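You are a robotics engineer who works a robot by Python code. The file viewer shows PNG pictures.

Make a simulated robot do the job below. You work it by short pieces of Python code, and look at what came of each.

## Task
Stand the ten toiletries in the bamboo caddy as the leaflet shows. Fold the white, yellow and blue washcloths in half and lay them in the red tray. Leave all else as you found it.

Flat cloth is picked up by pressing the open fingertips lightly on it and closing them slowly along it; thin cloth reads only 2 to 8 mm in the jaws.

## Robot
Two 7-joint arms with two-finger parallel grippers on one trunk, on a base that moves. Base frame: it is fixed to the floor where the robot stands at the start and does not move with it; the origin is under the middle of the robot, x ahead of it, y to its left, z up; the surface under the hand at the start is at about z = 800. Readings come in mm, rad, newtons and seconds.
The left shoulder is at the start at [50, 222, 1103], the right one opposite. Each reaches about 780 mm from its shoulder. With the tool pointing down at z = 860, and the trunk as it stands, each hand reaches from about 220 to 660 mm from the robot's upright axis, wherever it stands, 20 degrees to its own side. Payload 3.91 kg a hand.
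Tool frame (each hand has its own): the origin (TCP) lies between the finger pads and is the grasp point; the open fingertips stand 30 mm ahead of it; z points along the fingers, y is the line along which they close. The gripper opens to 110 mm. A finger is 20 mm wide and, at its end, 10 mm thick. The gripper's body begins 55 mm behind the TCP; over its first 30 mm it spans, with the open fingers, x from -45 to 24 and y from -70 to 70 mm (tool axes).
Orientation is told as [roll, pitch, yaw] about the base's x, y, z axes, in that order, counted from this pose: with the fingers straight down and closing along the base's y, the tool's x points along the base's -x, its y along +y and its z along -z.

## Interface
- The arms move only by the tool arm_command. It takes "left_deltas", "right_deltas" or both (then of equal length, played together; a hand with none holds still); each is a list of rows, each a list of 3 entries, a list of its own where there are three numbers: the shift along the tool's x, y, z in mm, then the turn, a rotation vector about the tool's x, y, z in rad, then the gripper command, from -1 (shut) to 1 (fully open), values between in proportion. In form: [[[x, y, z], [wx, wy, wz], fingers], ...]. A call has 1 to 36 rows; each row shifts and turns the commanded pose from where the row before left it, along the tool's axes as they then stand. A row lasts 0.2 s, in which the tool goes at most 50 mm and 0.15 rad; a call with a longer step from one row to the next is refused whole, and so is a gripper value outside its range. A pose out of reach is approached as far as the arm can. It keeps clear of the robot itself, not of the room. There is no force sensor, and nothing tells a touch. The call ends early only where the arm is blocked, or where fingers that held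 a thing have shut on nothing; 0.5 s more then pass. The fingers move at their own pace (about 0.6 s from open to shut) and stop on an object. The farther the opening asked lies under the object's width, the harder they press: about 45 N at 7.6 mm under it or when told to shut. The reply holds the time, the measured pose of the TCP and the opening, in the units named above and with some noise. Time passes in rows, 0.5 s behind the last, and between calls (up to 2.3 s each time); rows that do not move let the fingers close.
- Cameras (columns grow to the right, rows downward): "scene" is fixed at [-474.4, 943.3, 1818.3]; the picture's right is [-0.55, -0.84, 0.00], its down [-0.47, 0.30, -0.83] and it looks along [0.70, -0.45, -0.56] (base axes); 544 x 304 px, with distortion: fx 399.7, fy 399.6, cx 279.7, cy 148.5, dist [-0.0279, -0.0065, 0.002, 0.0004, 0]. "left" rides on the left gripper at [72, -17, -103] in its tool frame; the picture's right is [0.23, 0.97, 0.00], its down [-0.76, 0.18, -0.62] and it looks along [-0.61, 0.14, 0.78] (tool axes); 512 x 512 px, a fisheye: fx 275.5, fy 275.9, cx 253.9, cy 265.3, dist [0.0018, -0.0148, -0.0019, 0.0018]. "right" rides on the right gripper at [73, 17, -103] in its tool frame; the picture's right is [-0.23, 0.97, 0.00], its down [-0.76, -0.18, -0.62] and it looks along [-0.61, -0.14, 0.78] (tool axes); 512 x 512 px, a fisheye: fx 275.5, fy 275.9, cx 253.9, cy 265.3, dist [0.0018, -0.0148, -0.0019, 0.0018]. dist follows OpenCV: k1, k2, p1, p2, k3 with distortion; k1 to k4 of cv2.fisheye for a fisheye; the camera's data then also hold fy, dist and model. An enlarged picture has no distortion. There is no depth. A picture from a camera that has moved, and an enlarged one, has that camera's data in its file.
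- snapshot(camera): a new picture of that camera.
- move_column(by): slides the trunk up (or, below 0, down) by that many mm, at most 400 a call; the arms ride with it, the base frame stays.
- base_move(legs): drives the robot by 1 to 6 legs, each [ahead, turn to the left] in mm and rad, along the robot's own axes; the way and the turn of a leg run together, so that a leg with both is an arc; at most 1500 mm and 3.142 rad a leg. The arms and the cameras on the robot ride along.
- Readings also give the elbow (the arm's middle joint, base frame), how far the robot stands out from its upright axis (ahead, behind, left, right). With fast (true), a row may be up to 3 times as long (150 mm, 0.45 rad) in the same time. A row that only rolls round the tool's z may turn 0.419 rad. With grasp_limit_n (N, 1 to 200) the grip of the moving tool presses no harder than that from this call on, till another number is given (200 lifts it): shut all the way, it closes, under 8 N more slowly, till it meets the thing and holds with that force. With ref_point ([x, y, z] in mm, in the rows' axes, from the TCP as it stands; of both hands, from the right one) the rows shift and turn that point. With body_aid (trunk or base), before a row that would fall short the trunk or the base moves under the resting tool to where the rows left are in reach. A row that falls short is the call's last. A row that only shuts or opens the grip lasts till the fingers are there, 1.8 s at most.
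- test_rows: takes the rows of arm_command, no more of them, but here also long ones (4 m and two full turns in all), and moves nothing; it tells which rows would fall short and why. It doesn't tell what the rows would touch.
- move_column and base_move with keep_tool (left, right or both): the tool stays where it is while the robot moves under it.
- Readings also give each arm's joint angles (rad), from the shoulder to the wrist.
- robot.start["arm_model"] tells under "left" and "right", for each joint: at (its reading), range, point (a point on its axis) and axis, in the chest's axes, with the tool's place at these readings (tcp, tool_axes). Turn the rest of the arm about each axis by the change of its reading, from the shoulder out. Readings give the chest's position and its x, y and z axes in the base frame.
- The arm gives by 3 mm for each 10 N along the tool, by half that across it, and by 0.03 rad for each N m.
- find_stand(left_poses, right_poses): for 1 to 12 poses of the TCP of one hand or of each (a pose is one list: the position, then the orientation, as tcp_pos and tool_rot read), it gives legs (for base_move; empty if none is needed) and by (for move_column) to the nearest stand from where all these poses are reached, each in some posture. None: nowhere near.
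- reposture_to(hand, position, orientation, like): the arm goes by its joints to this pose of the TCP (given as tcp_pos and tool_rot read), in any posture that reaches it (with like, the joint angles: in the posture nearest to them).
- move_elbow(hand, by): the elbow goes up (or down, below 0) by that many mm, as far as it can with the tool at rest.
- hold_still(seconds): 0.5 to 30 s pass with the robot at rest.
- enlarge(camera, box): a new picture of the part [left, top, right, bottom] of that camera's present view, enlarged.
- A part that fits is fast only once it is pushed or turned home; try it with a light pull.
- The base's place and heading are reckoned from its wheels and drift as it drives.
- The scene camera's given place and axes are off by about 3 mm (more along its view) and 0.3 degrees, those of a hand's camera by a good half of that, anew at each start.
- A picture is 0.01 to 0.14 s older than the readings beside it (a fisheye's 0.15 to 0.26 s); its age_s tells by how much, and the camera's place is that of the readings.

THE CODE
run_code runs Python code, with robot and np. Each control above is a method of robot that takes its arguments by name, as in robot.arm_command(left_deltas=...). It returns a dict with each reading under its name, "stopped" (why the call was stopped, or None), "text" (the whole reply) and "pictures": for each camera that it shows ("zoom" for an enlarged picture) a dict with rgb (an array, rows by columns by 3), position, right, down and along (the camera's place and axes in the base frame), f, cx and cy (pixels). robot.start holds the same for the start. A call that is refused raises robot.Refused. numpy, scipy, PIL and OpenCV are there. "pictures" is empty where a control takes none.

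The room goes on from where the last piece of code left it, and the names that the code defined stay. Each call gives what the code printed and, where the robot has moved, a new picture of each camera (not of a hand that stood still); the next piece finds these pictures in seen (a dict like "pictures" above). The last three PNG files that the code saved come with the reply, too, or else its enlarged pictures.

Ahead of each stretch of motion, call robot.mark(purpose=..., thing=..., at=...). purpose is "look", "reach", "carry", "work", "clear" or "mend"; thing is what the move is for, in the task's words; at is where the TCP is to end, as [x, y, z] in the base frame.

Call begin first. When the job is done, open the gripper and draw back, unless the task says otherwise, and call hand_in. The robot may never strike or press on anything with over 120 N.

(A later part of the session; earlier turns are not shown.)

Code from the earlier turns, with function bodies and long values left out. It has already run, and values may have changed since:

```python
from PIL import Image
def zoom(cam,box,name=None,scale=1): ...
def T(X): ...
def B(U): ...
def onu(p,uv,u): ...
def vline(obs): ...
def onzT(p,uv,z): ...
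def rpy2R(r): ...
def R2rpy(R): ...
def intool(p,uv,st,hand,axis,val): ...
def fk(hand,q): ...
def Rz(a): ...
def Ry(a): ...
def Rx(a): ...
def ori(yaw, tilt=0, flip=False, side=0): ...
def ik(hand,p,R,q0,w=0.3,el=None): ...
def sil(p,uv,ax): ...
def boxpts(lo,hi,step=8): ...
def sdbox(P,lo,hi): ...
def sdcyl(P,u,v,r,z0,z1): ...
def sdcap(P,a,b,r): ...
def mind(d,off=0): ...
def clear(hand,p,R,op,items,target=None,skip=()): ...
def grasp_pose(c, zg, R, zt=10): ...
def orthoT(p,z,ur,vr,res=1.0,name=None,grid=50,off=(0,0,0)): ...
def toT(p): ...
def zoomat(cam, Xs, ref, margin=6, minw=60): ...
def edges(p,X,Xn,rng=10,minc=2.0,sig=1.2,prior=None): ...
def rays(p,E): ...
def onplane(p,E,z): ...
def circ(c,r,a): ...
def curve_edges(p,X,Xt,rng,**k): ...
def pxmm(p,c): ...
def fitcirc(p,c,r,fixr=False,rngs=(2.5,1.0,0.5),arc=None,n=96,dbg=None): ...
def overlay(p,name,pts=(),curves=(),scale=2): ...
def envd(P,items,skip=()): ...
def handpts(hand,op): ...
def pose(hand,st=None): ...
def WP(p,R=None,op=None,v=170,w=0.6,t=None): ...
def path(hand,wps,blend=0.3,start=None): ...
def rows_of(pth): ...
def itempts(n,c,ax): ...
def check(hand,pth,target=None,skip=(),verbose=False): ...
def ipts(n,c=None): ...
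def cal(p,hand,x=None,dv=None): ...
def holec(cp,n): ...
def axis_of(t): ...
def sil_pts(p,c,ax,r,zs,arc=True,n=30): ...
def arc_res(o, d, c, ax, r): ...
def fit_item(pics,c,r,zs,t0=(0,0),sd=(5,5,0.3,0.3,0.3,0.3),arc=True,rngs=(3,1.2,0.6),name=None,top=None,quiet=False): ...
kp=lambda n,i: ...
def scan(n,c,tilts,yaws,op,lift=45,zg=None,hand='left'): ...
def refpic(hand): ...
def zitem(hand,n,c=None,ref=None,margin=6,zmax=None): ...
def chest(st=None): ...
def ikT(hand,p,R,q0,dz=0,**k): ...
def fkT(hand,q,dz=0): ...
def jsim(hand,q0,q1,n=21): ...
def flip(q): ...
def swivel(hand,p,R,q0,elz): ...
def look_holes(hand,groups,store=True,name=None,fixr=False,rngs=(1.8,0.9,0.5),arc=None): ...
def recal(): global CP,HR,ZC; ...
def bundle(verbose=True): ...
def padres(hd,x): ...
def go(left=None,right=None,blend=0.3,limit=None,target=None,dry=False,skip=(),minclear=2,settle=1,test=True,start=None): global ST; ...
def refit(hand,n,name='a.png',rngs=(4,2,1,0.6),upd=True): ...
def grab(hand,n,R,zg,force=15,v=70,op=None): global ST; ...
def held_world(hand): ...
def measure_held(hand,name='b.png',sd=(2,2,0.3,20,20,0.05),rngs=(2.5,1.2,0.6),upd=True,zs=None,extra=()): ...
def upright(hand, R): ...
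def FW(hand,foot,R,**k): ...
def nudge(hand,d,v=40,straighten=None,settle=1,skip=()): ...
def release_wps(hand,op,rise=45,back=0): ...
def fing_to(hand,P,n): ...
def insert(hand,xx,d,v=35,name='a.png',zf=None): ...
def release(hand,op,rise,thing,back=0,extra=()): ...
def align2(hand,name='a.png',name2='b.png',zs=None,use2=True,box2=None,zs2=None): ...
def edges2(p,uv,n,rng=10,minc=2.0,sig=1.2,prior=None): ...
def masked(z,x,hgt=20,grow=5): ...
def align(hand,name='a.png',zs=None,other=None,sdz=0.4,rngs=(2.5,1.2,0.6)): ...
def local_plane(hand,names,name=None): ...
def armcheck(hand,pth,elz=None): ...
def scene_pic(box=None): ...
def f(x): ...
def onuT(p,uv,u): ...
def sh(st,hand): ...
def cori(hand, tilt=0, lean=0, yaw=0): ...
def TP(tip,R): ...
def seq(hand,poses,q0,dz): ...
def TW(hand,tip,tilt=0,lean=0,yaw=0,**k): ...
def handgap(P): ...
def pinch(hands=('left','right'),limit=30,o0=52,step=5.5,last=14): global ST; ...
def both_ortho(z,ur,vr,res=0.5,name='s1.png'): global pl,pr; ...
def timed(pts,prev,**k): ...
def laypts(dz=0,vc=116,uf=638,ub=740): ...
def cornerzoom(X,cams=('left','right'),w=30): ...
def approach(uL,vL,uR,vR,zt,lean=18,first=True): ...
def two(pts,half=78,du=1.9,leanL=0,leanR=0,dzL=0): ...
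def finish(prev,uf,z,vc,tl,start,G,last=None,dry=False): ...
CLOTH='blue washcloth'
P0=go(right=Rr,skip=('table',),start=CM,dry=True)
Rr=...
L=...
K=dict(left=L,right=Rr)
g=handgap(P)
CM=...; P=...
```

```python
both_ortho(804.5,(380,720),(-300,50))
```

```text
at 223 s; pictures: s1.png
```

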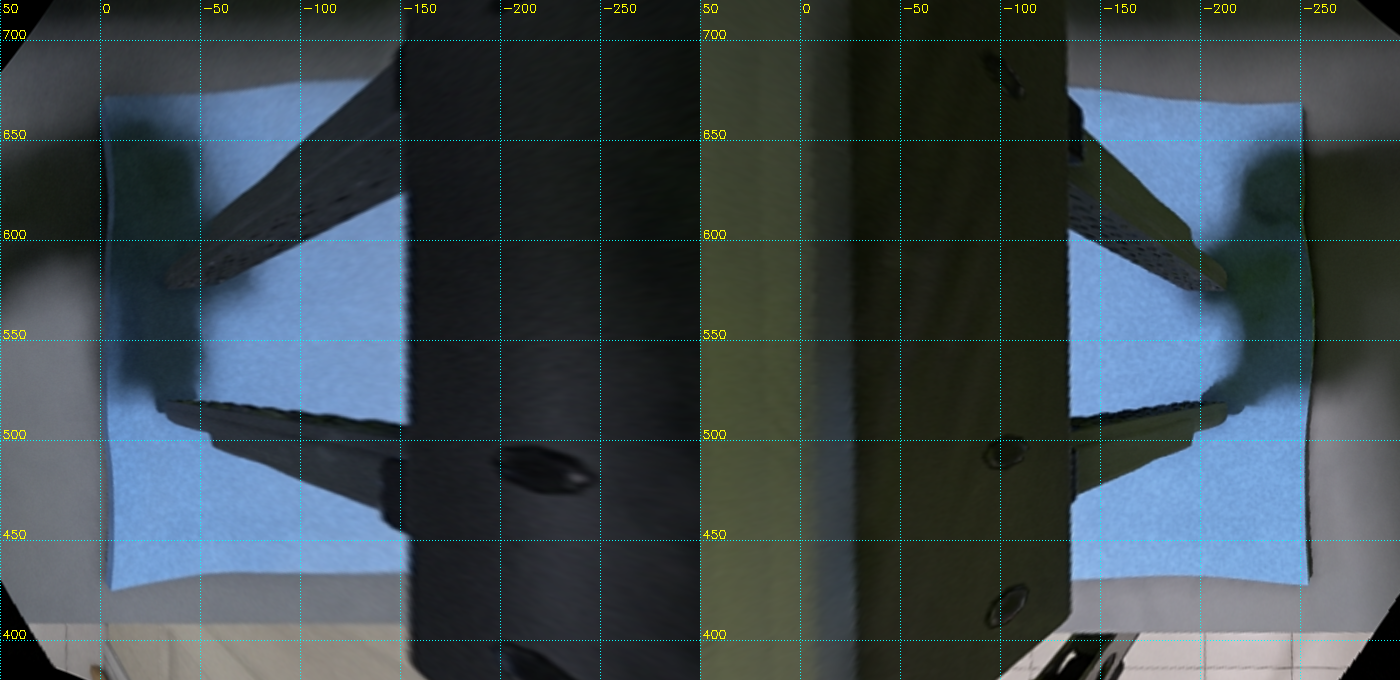

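```python
K=dict(left=[TW('left',(553.5,-38,811),0,18,v=1e4,t=0.25),TW('left',(553.5,-38,804.5),0,18,v=1e4,t=0.4)],right=[TW('right',(552,-207,809.5),v=1e4,t=0.25),TW('right',(552,-207,802.5),v=1e4,t=0.4)])
P=go(**K,skip=('table',),start=CM,settle=1)
CM={hd:P[hd][-1][:2] for hd in P}
e=[pose(hd)[0][2]-CM[hd][0][2] for hd in CM]; print(e)
if min(e)>1.0:
    robot.mark(purpose='work',thing=CLOTH,at=B(pose('left')[0]).tolist())
    pinch()
both_ortho(804.5,(380,720),(-300,50))
```

```text
left rows 6 clear [(19.0, 'wrist-shelf', 0), (19.1, 'wrist-shelf', 1), (20.1, 'wrist-shelf', 2)]
right rows 6 clear [(10.8, 'wrist-shelf', 0), (10.8, 'wrist-shelf', 1), (11.4, 'wrist-shelf', 2)]
left t 224.2 at [553.68 -28.71 835.1 ] err [0.18 0.02 2.07] rot err [-1.84 -1.9  -2.19] open 51.5 q [1.316, -0.241, -1.731, 0.677, 1.623, -1.028, -0.429] elbow [ 433.16  281.53 1089.  ]
right t 224.2 at [ 551.72 -206.87  833.9 ] err [-0.28  0.13  1.4 ] rot err [-4.99 -5.01  2.61] open 51.8 q [1.302, 0.654, -1.573, 0.99, 1.475, -1.314, -1.473] elbow [ 272.05 -214.05 1097.  ]
[np.float64(2.0683045111453566), np.float64(1.3999999999999773)]
left 228.2 None [553.55 -29.31 835.2 ] open 4.2
right 228.2 None [ 552.68 -206.61  833.9 ] open 4.2
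at 228 s; pictures: scene, right, left, s1.png
```

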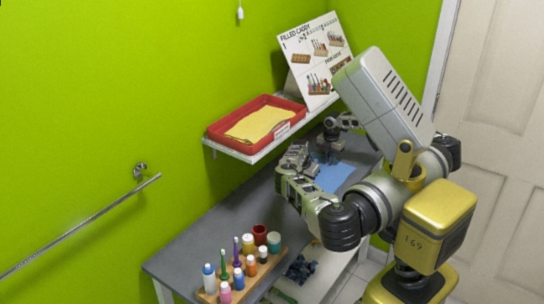

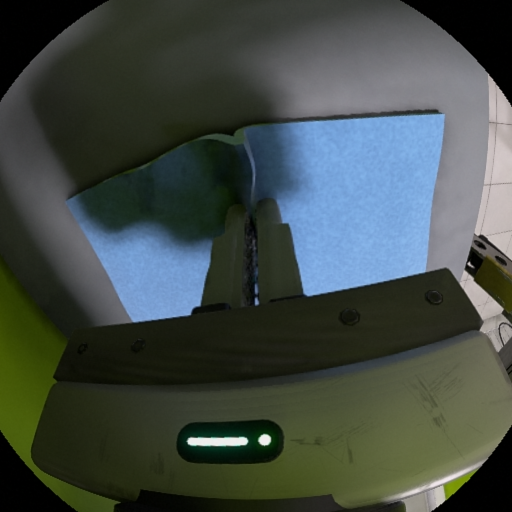

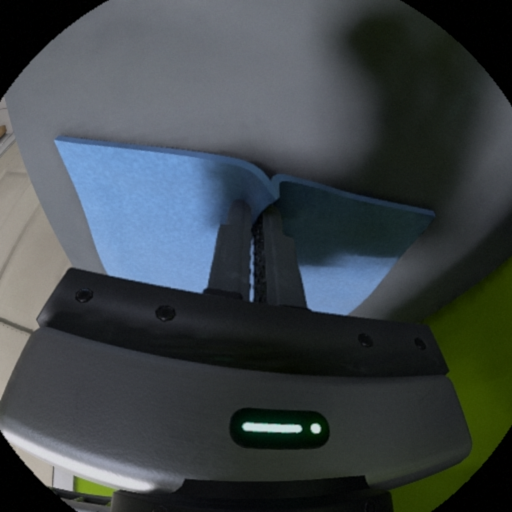

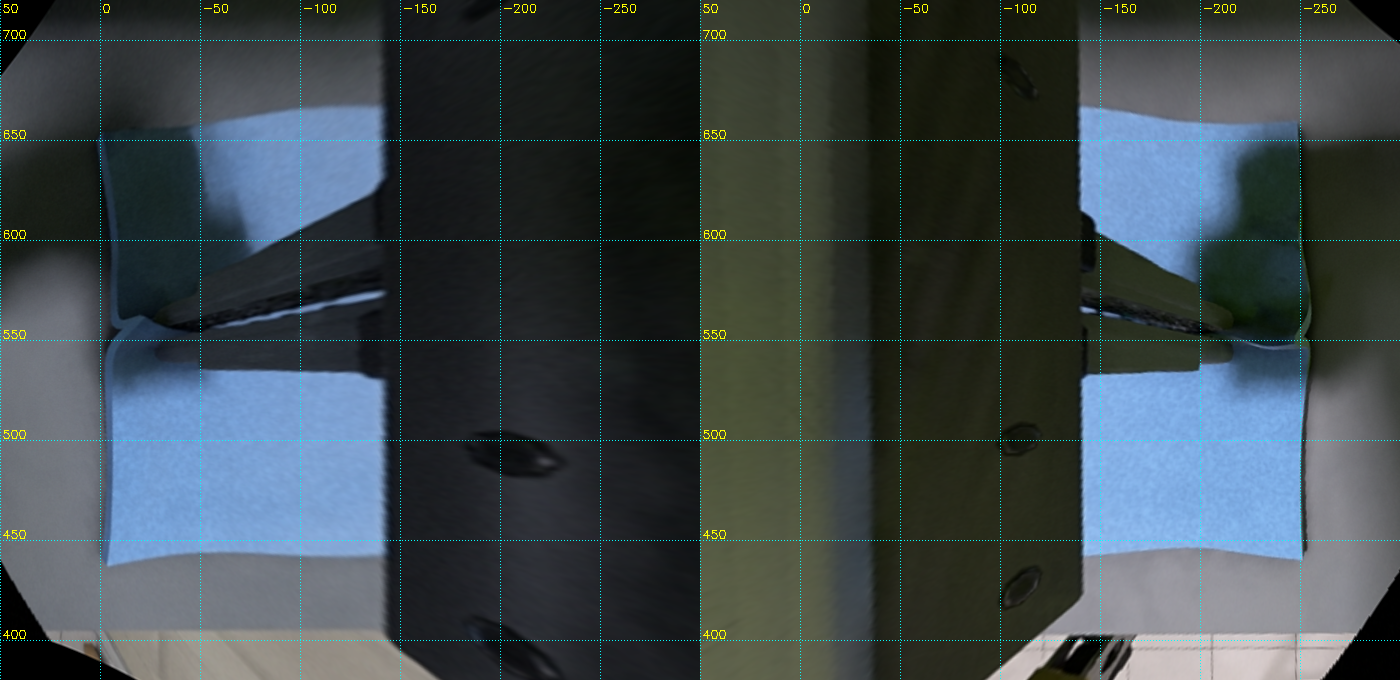

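```python
G=dict(half=84.5,du=0.75,leanL=18,dzL=2); vc=124
K=timed([(551.5,-122.5,812,6,40),(546,-118,850,18,90),(532,-102,925,24,130),(505,-48,1000,26,150),(495,45,1100,28,180),(497,108,1220,32,190),(530,vc,1290,36,170),(600,vc,1302,40,160),(722,vc,1278,43,130)],(552.75,-122.5,802.5,0),**G)
P=go(**K,dry=True,skip=('table',),start=CM)
for hd in P: print(armcheck(hd,P[hd]))
robot.mark(purpose='carry',thing=CLOTH,at=B(np.array([611,218,1175.])).tolist())
P=go(**K,skip=('table',),start=CM,settle=2,minclear=8)
CM={hd:P[hd][-1][:2] for hd in P}
pz=scene_pic([190,50,300,150]); Image.fromarray(np.asarray(pz['rgb']).astype(np.uint8)).resize((1088,int(1088*pz['rgb'].shape[0]/pz['rgb'].shape[1]))).save('s0.png')
both_ortho(1160,(540,820),(-120,340),0.6)
```

```text
left rows 29 clear [(24.3, 'wrist-shelf', 2), (24.9, 'wrist-shelf', 1), (26.2, 'wrist-shelf', 0)]
right rows 29 clear [(12.5, 'body-leaf', 25), (12.5, 'body-leaf', 26), (12.5, 'body-leaf', 27)]
every row is in reach
23shel 25shel 40shel 58shel 78tfro 99tfro 128tfro 166tfro 212tfro 258tfro 283tfro 272tfro 226wall 179wall 150wall 150wall elbow [ 444.75  496.36 1303.85] q [ 2.11  0.48 -1.51  1.23  1.48 -1.35 -0.66]
20shel 20shel 41shel 64shel 92shel 120leaf 131leaf 142leaf 158leaf 173leaf 166leaf 132leaf 98leaf 72leaf 63leaf 63leaf elbow [ 339.41  -57.35 1296.86] q [ 2.02  0.06 -1.33  0.69  1.35 -1.4  -1.15]
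left rows 30 clear [(24.3, 'wrist-shelf', 2), (24.9, 'wrist-shelf', 1), (26.2, 'wrist-shelf', 0)]
right rows 30 clear [(12.5, 'body-leaf', 25), (12.5, 'body-leaf', 26), (12.5, 'body-leaf', 27)]
left t 234.3 at [ 704.39  217.9  1299.6 ] err [ 1.1   0.13 -1.27] rot err [1.48 2.22 1.68] open 4.2 q [2.164, 0.487, -1.614, 1.232, 1.555, -1.292, -0.651] elbow [ 438.16  499.17 1316.  ]
right t 234.3 at [ 700.37   40.24 1299.1 ] err [-0.42  0.74 -0.84] rot err [-5.    1.49  2.59] open 4.2 q [2.011, 0.061, -1.311, 0.712, 1.335, -1.405, -1.148] elbow [ 340.15  -59.27 1295.  ]
at 236 s; pictures: scene, right, left, s0.png, s1.png
```

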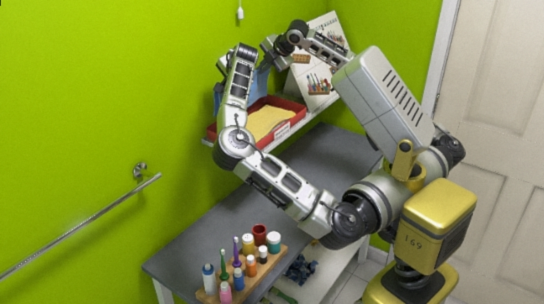

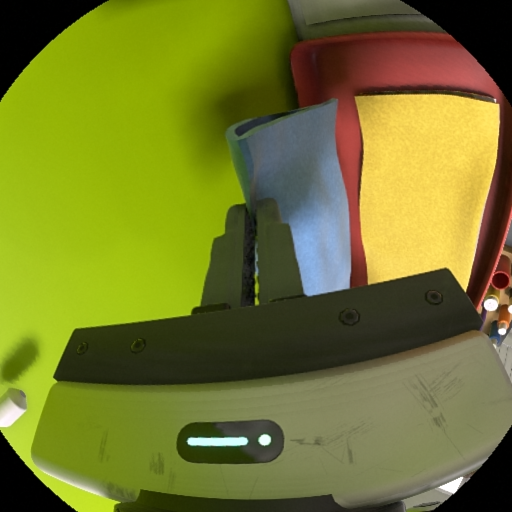

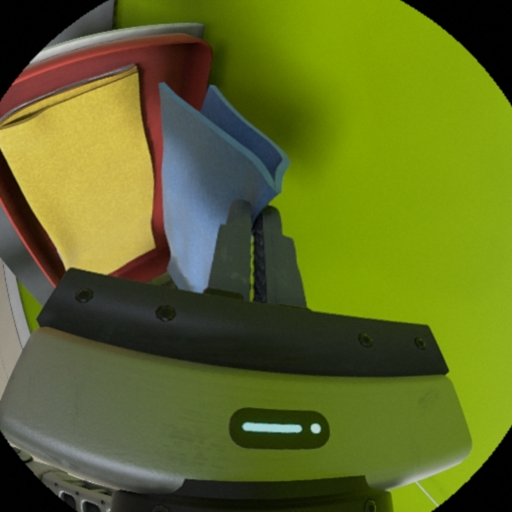

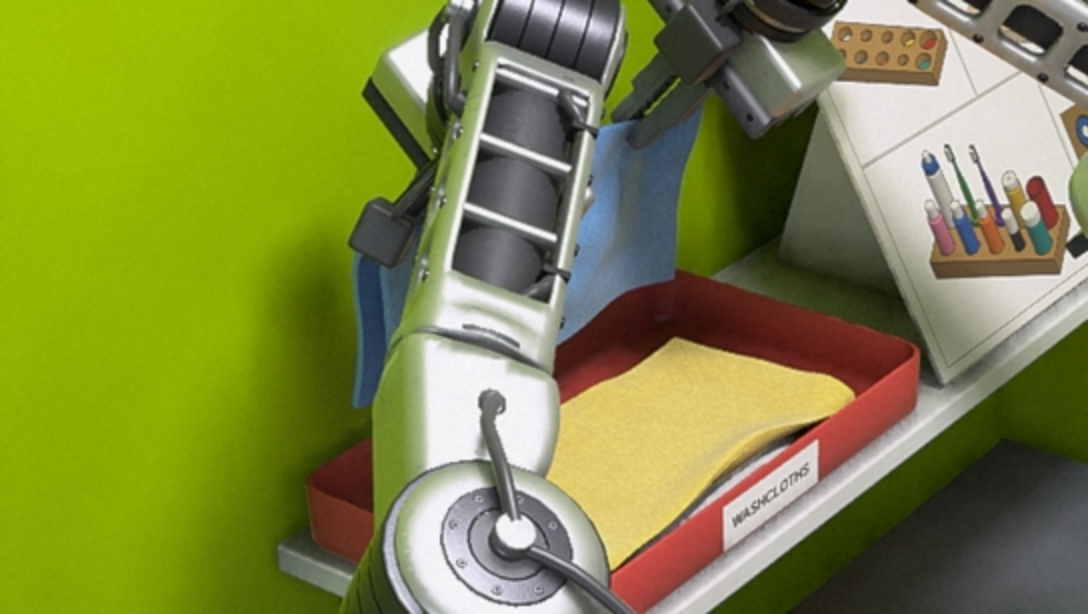

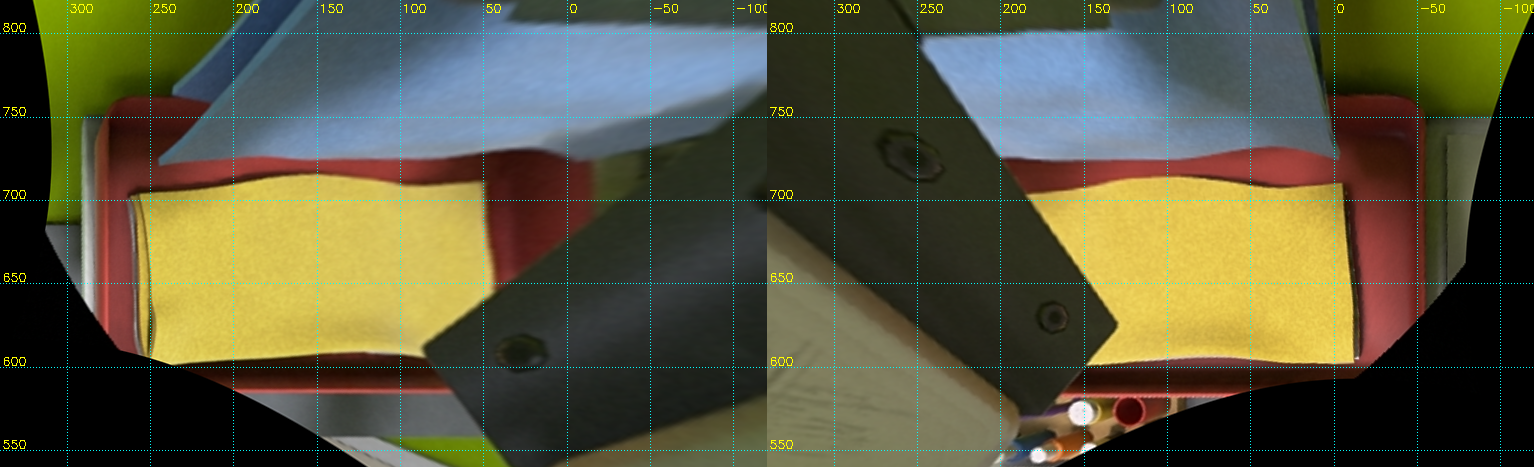

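```python
K=timed([(722,vc,1258,43,60),(720,vc,1241,42,45),(697,vc,1226,39,60),(664,vc,1189,34,80),(637,vc,1158,29,70),(622,vc,1147,27,35)],(722,vc,1278,43),**G)
P=go(**K,start=CM,settle=1)
CM={hd:P[hd][-1][:2] for hd in P}
a=zoom('left',[180,50,400,270]); b=zoom('right',[100,70,320,290])
Image.fromarray(np.hstack([np.asarray(a['rgb']),np.asarray(b['rgb'])]).astype(np.uint8)).resize((1536,768),Image.BICUBIC).save('s0.png')
both_ortho(1137,(540,820),(-120,340),0.6)
```

```text
left rows 18 clear [(24.2, 'fing-tfront', 17), (24.2, 'fing-tfront', 18), (26.2, 'fing-tfront', 16)]
right rows 18 clear [(12.5, 'body-leaf', 0), (12.5, 'body-leaf', 1), (12.5, 'body-leaf', 2)]
left t 240.0 at [ 610.72  218.44 1174.1 ] err [ 0.93  0.67 -0.32] rot err [-3.63  3.28  3.86] open 4.2 q [2.072, 0.668, -1.656, 1.721, 1.635, -1.304, -0.305] elbow [ 440.91  546.53 1280.  ]
right t 240.0 at [ 607.63   39.88 1172.5 ] err [ 0.    0.38 -1.23] rot err [-3.   -3.76  2.6 ] open 4.2 q [1.838, 0.367, -1.365, 1.388, 1.426, -1.576, -0.798] elbow [ 324.73 -146.78 1243.  ]
at 240 s; pictures: scene, right, left, s0.png, s1.png
```

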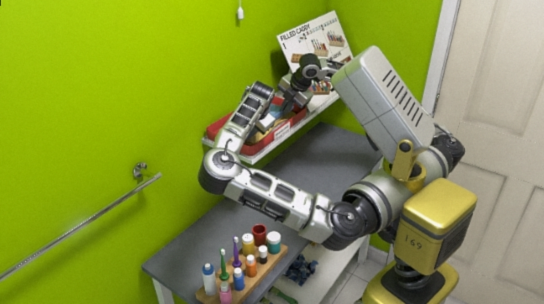

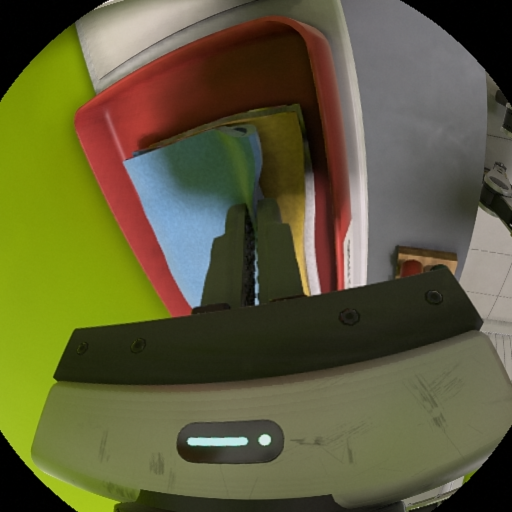

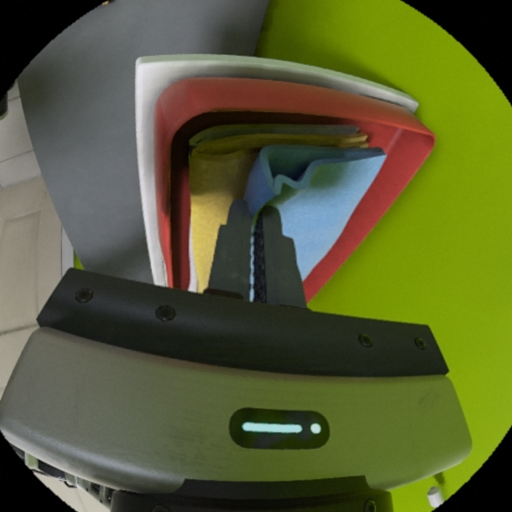

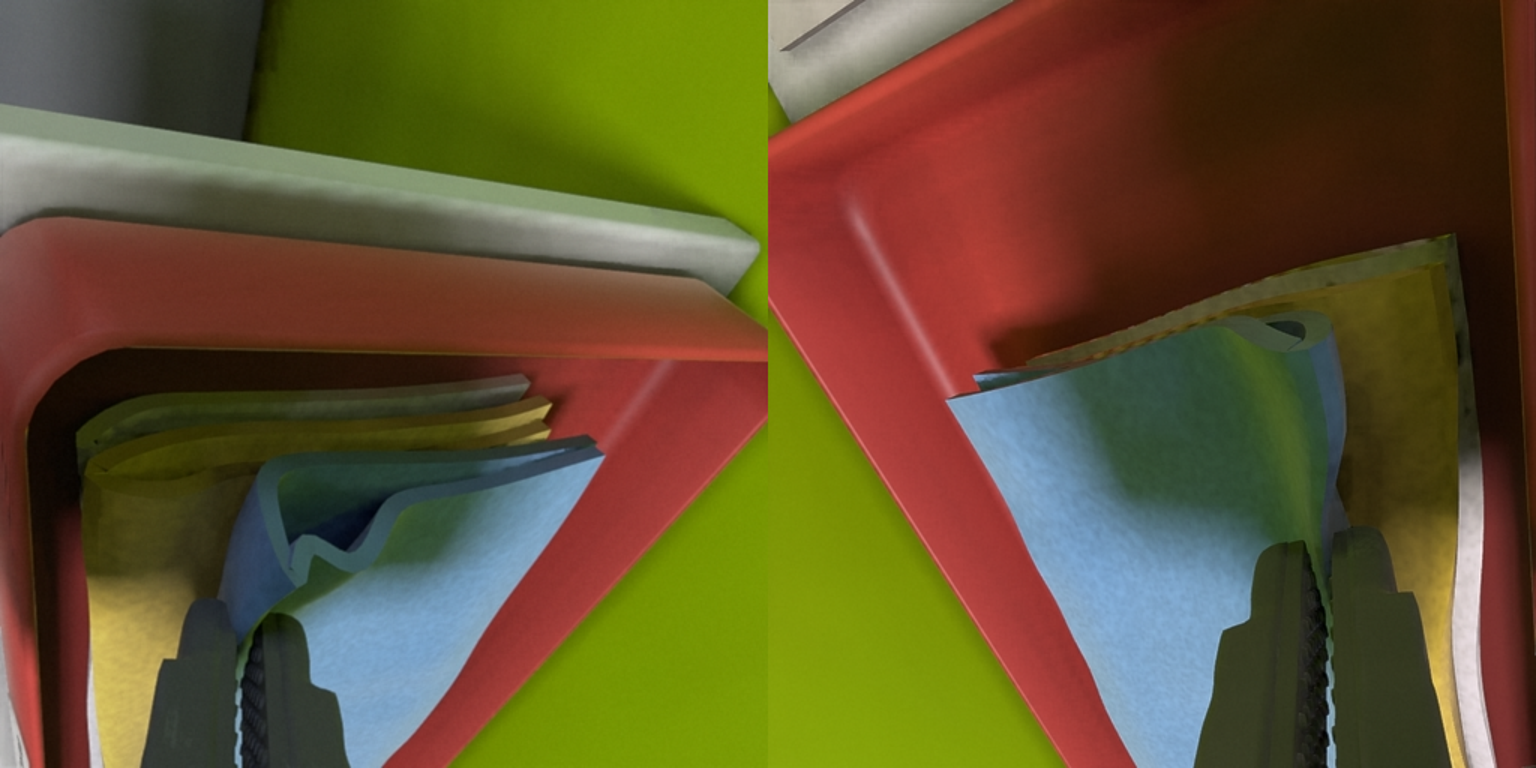

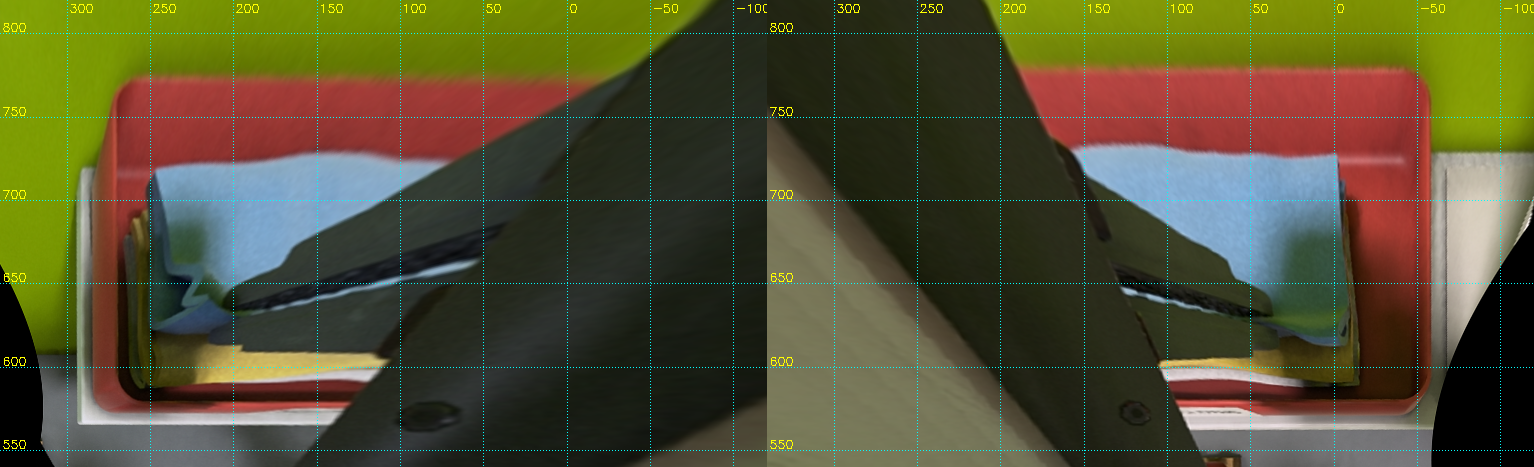

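```python
G0=dict(G,du=0); uf,z,tl=615,1147,27
K=timed([(uf,vc,z,tl,25)],(622,vc,1147,27),**G0)
K2=timed([(uf,vc,z,tl,25),(uf,vc,z,tl,70),(525,vc,1240,27,130)],(uf,vc,z,tl),**G0)
for hd in K2:
    K2[hd][0].update(op=20,t=0.6); w=K2[hd][1]; w.update(p=w['p']-42*w['R'][:,2],t=0.6); K2[hd][2].update(op=110,t=0.9)
P=go(**{hd:K[hd]+K2[hd] for hd in K},start=CM,dry=True)
P=go(**K,start=CM,settle=0)
C={hd:P[hd][-1][:2] for hd in P}
robot.mark(purpose='clear',thing=CLOTH,at=B(K2['left'][-1]['p']).tolist())
P=go(**K2,start=C,settle=2,minclear=4)
both_ortho(1138,(540,820),(-120,340),0.6)
a=zoom('left',[180,40,440,300]); b=zoom('right',[70,60,330,320])
Image.fromarray(np.hstack([np.asarray(a['rgb']),np.asarray(b['rgb'])]).astype(np.uint8)).resize((1536,768),Image.BICUBIC).save('s0.png')
```

```text
left rows 15 clear [(10.3, 'fing-tfront', 5), (10.3, 'fing-tfront', 6), (12.3, 'fing-tfront', 4)]
right rows 15 clear [(9.6, 'fing-tfront', 5), (9.6, 'fing-tfront', 6), (11.5, 'fing-tfront', 4)]
every row is in reach
left rows 3 clear [(20.1, 'fing-tfront', 3), (20.8, 'fing-tfront', 2), (23.0, 'fing-tfront', 1)]
right rows 3 clear [(16.2, 'body-leaf', 0), (17.2, 'body-leaf', 1), (19.5, 'fing-tfront', 3)]
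left t 241.0 at [ 602.53  218.16 1173.8 ] err [ 0.49  0.39 -0.62] rot err [-1.65  2.99  3.86] open 4.2 q [2.077, 0.674, -1.651, 1.752, 1.634, -1.309, -0.279] elbow [ 439.42  548.2  1281.  ]
right t 241.0 at [ 600.63   40.41 1172.5 ] err [-0.75  0.91 -1.23] rot err [-3.   -3.76  2.6 ] open 4.2 q [1.838, 0.382, -1.361, 1.426, 1.428, -1.583, -0.777] elbow [ 321.95 -151.05 1243.  ]
left rows 14 clear [(10.3, 'fing-tfront', 3), (10.4, 'fing-tfront', 4), (11.0, 'fing-tfront', 5)]
right rows 14 clear [(9.6, 'fing-tfront', 3), (9.7, 'fing-tfront', 4), (11.2, 'fing-tfront', 5)]
left t 244.4 at [ 512.16  218.04 1267.1 ] err [ 0.11  0.27 -0.32] rot err [-4.04  0.42  5.69] open 110.1 q [2.295, 0.642, -1.511, 1.819, 1.838, -1.518, -0.143] elbow [ 410.27  547.98 1330.  ]
right t 244.4 at [ 510.78   39.44 1265.5 ] err [-0.6  -0.06 -1.23] rot err [ 0.   -1.76  0.59] open 109.9 q [2.03, 0.475, -1.241, 1.59, 1.625, -1.798, -0.663] elbow [ 286.68 -169.28 1290.  ]
at 244 s; pictures: scene, right, left, s1.png, s0.png
```

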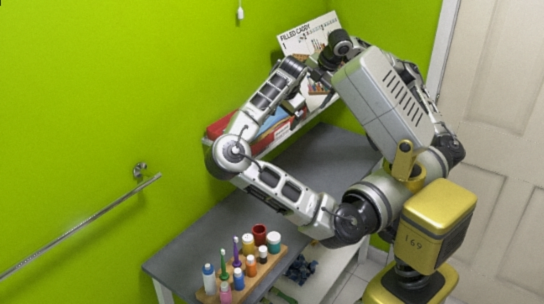

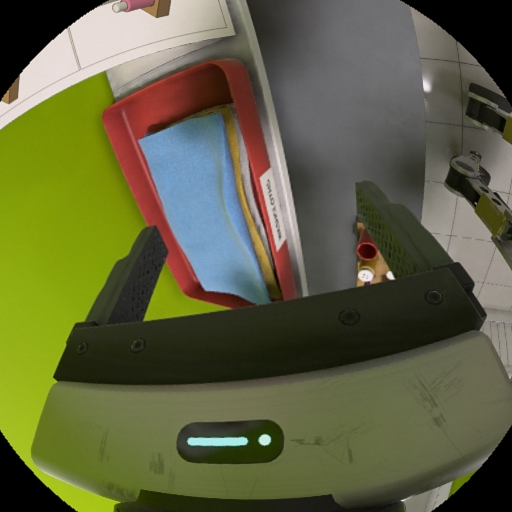

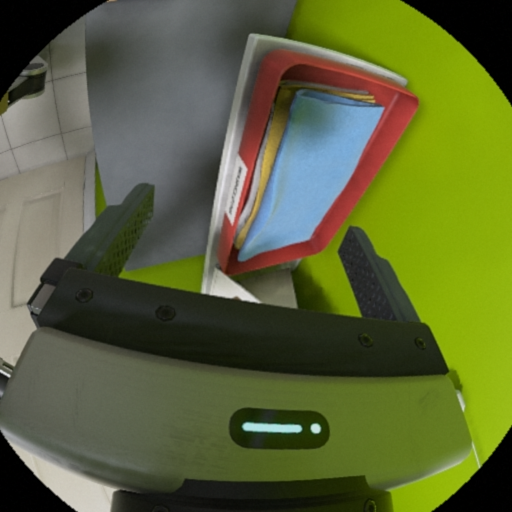

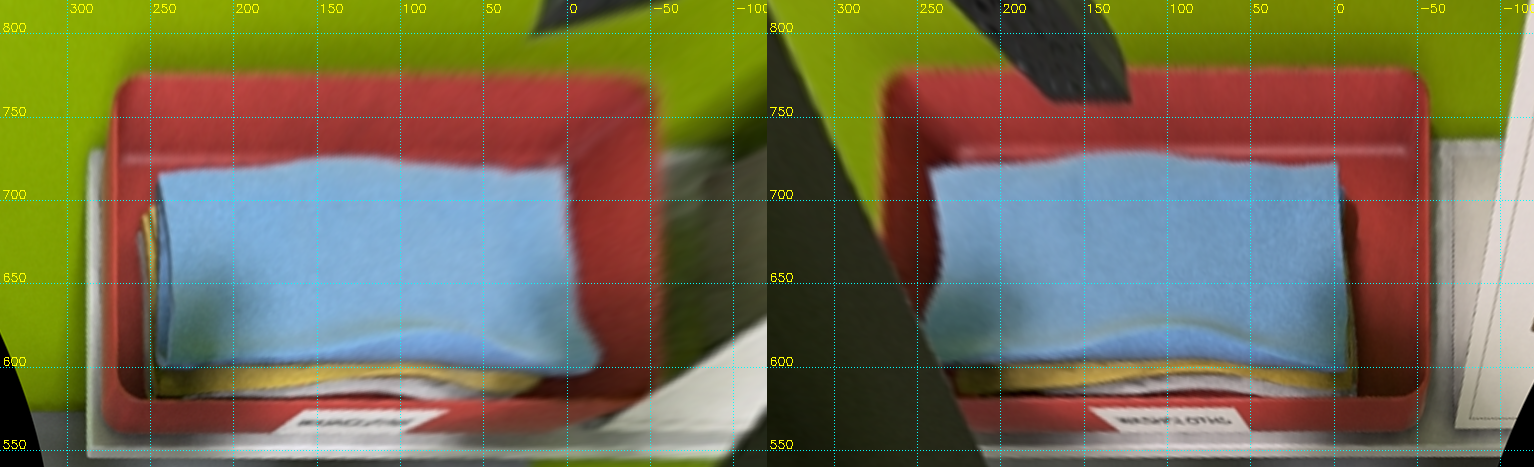

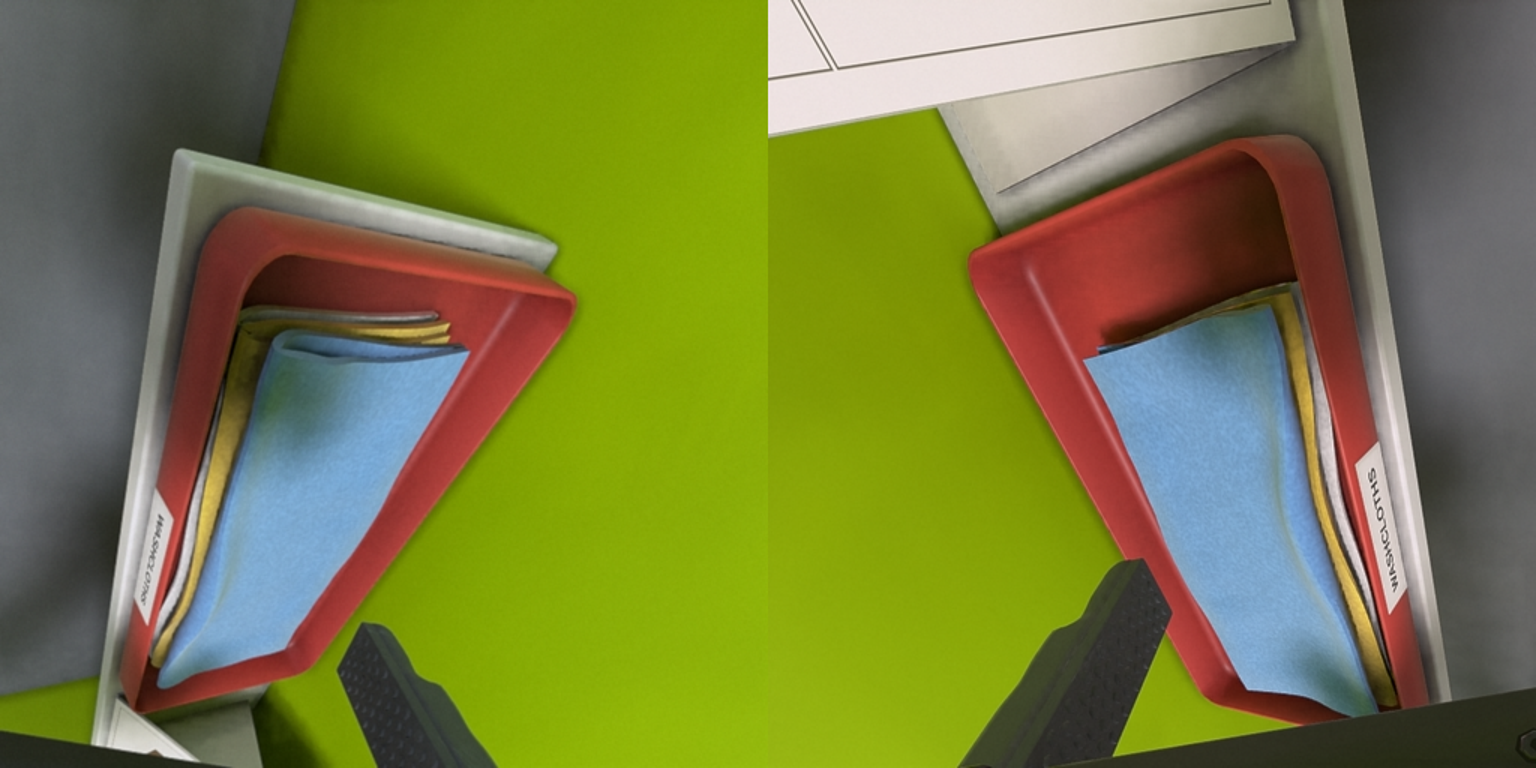

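```python
ST=robot.hold_still(seconds=3)
both_ortho(1138,(540,820),(-120,340),0.6,'s2.png')
now=robot.snapshot(camera='scene')['pictures']['scene']
Image.fromarray(np.vstack([np.asarray(robot.start['pictures']['scene']['rgb']),np.asarray(now['rgb'])]).astype(np.uint8)).resize((1088,1216),Image.BICUBIC).save('s0.png')
a=zoom('scene',[190,215,300,304]); b=zoom('scene',[235,85,315,150])
Image.fromarray(np.vstack([np.asarray(a['rgb']),np.asarray(b['rgb'])]).astype(np.uint8)).resize((1088,1228),Image.BICUBIC).save('s1.png')
```

```text
at 247 s; pictures: scene, s2.png, s0.png, s1.png
```

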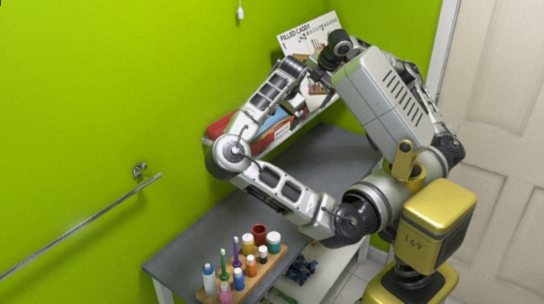

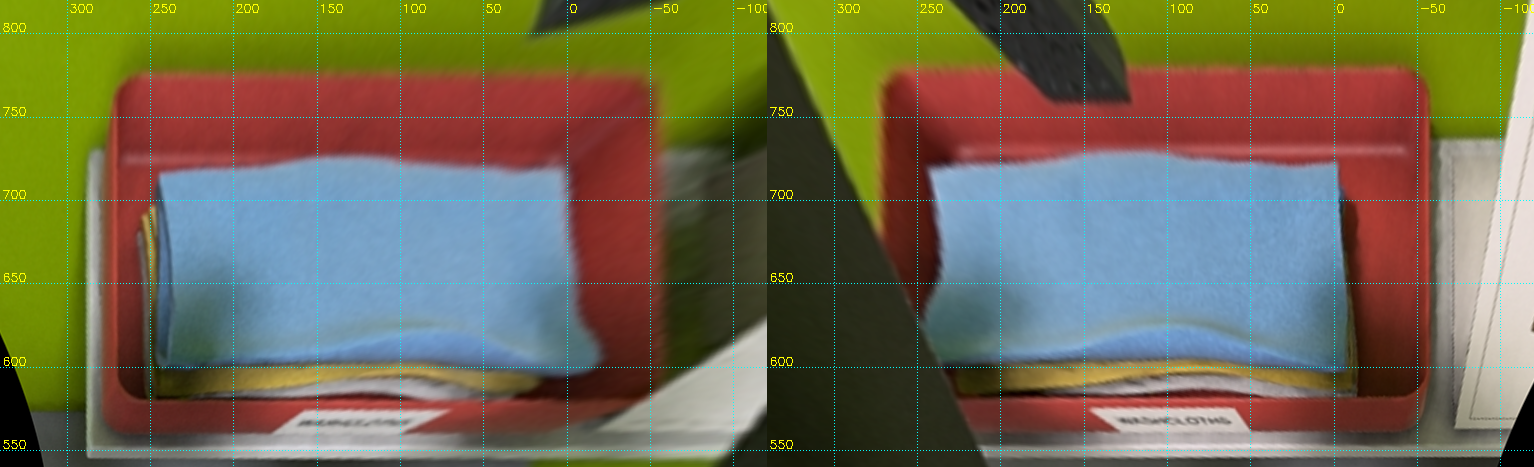

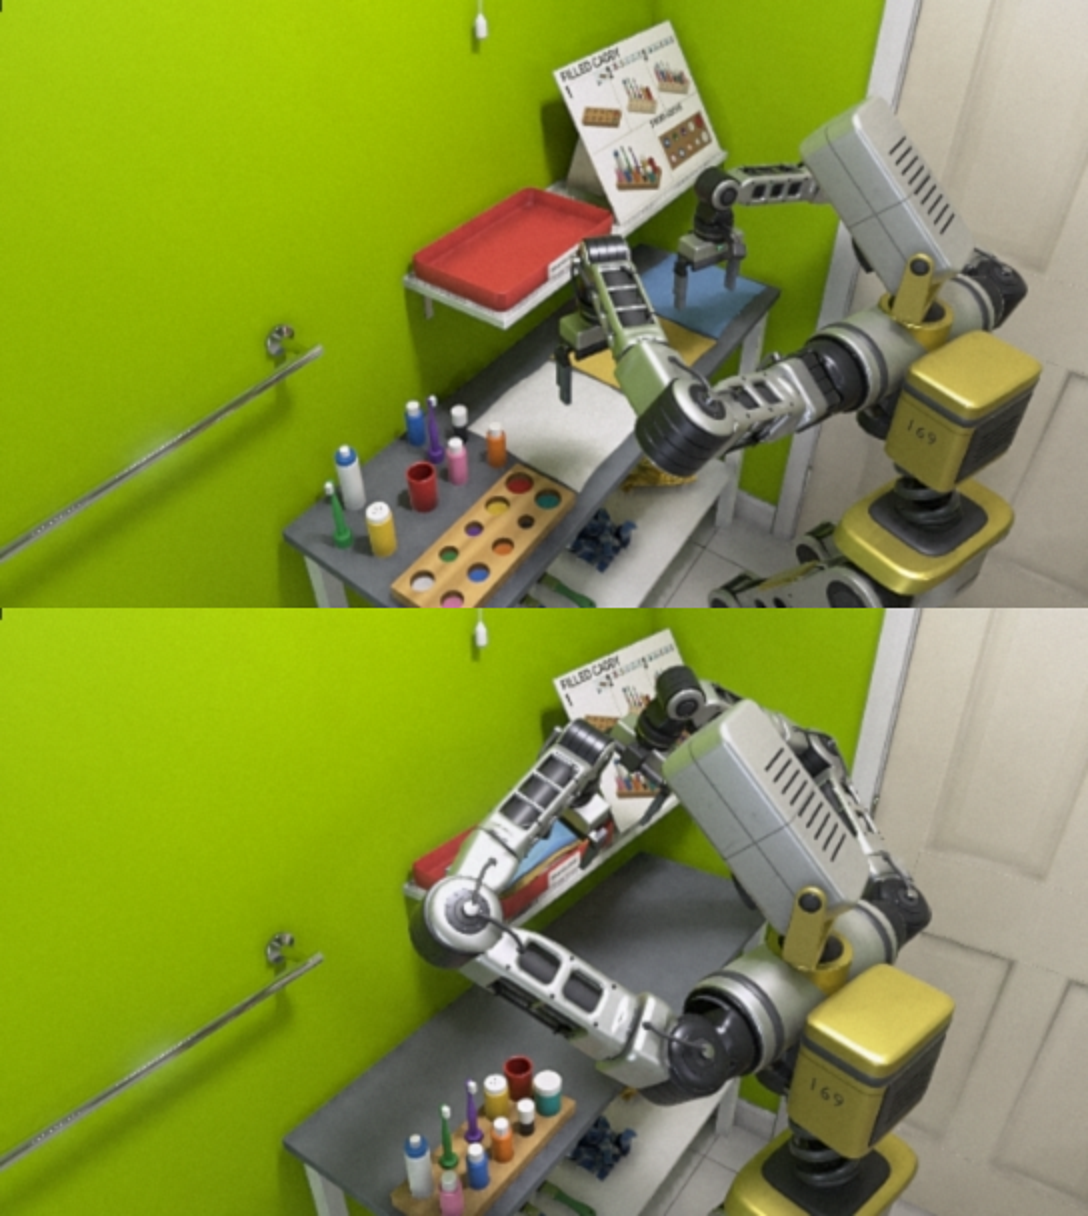

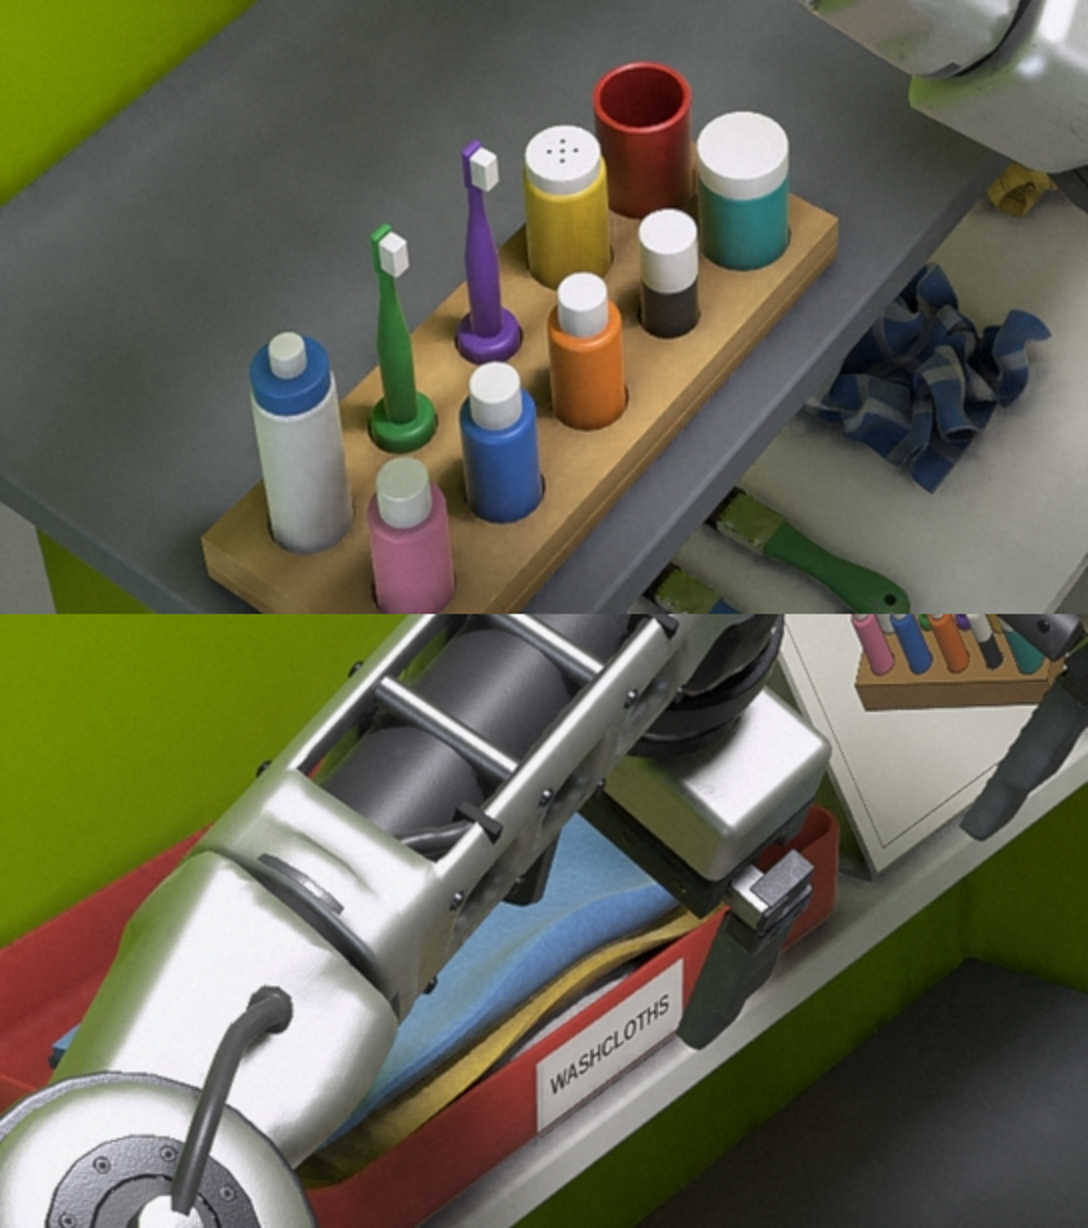

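Request:
hand_in()

```text
Handed in.
```

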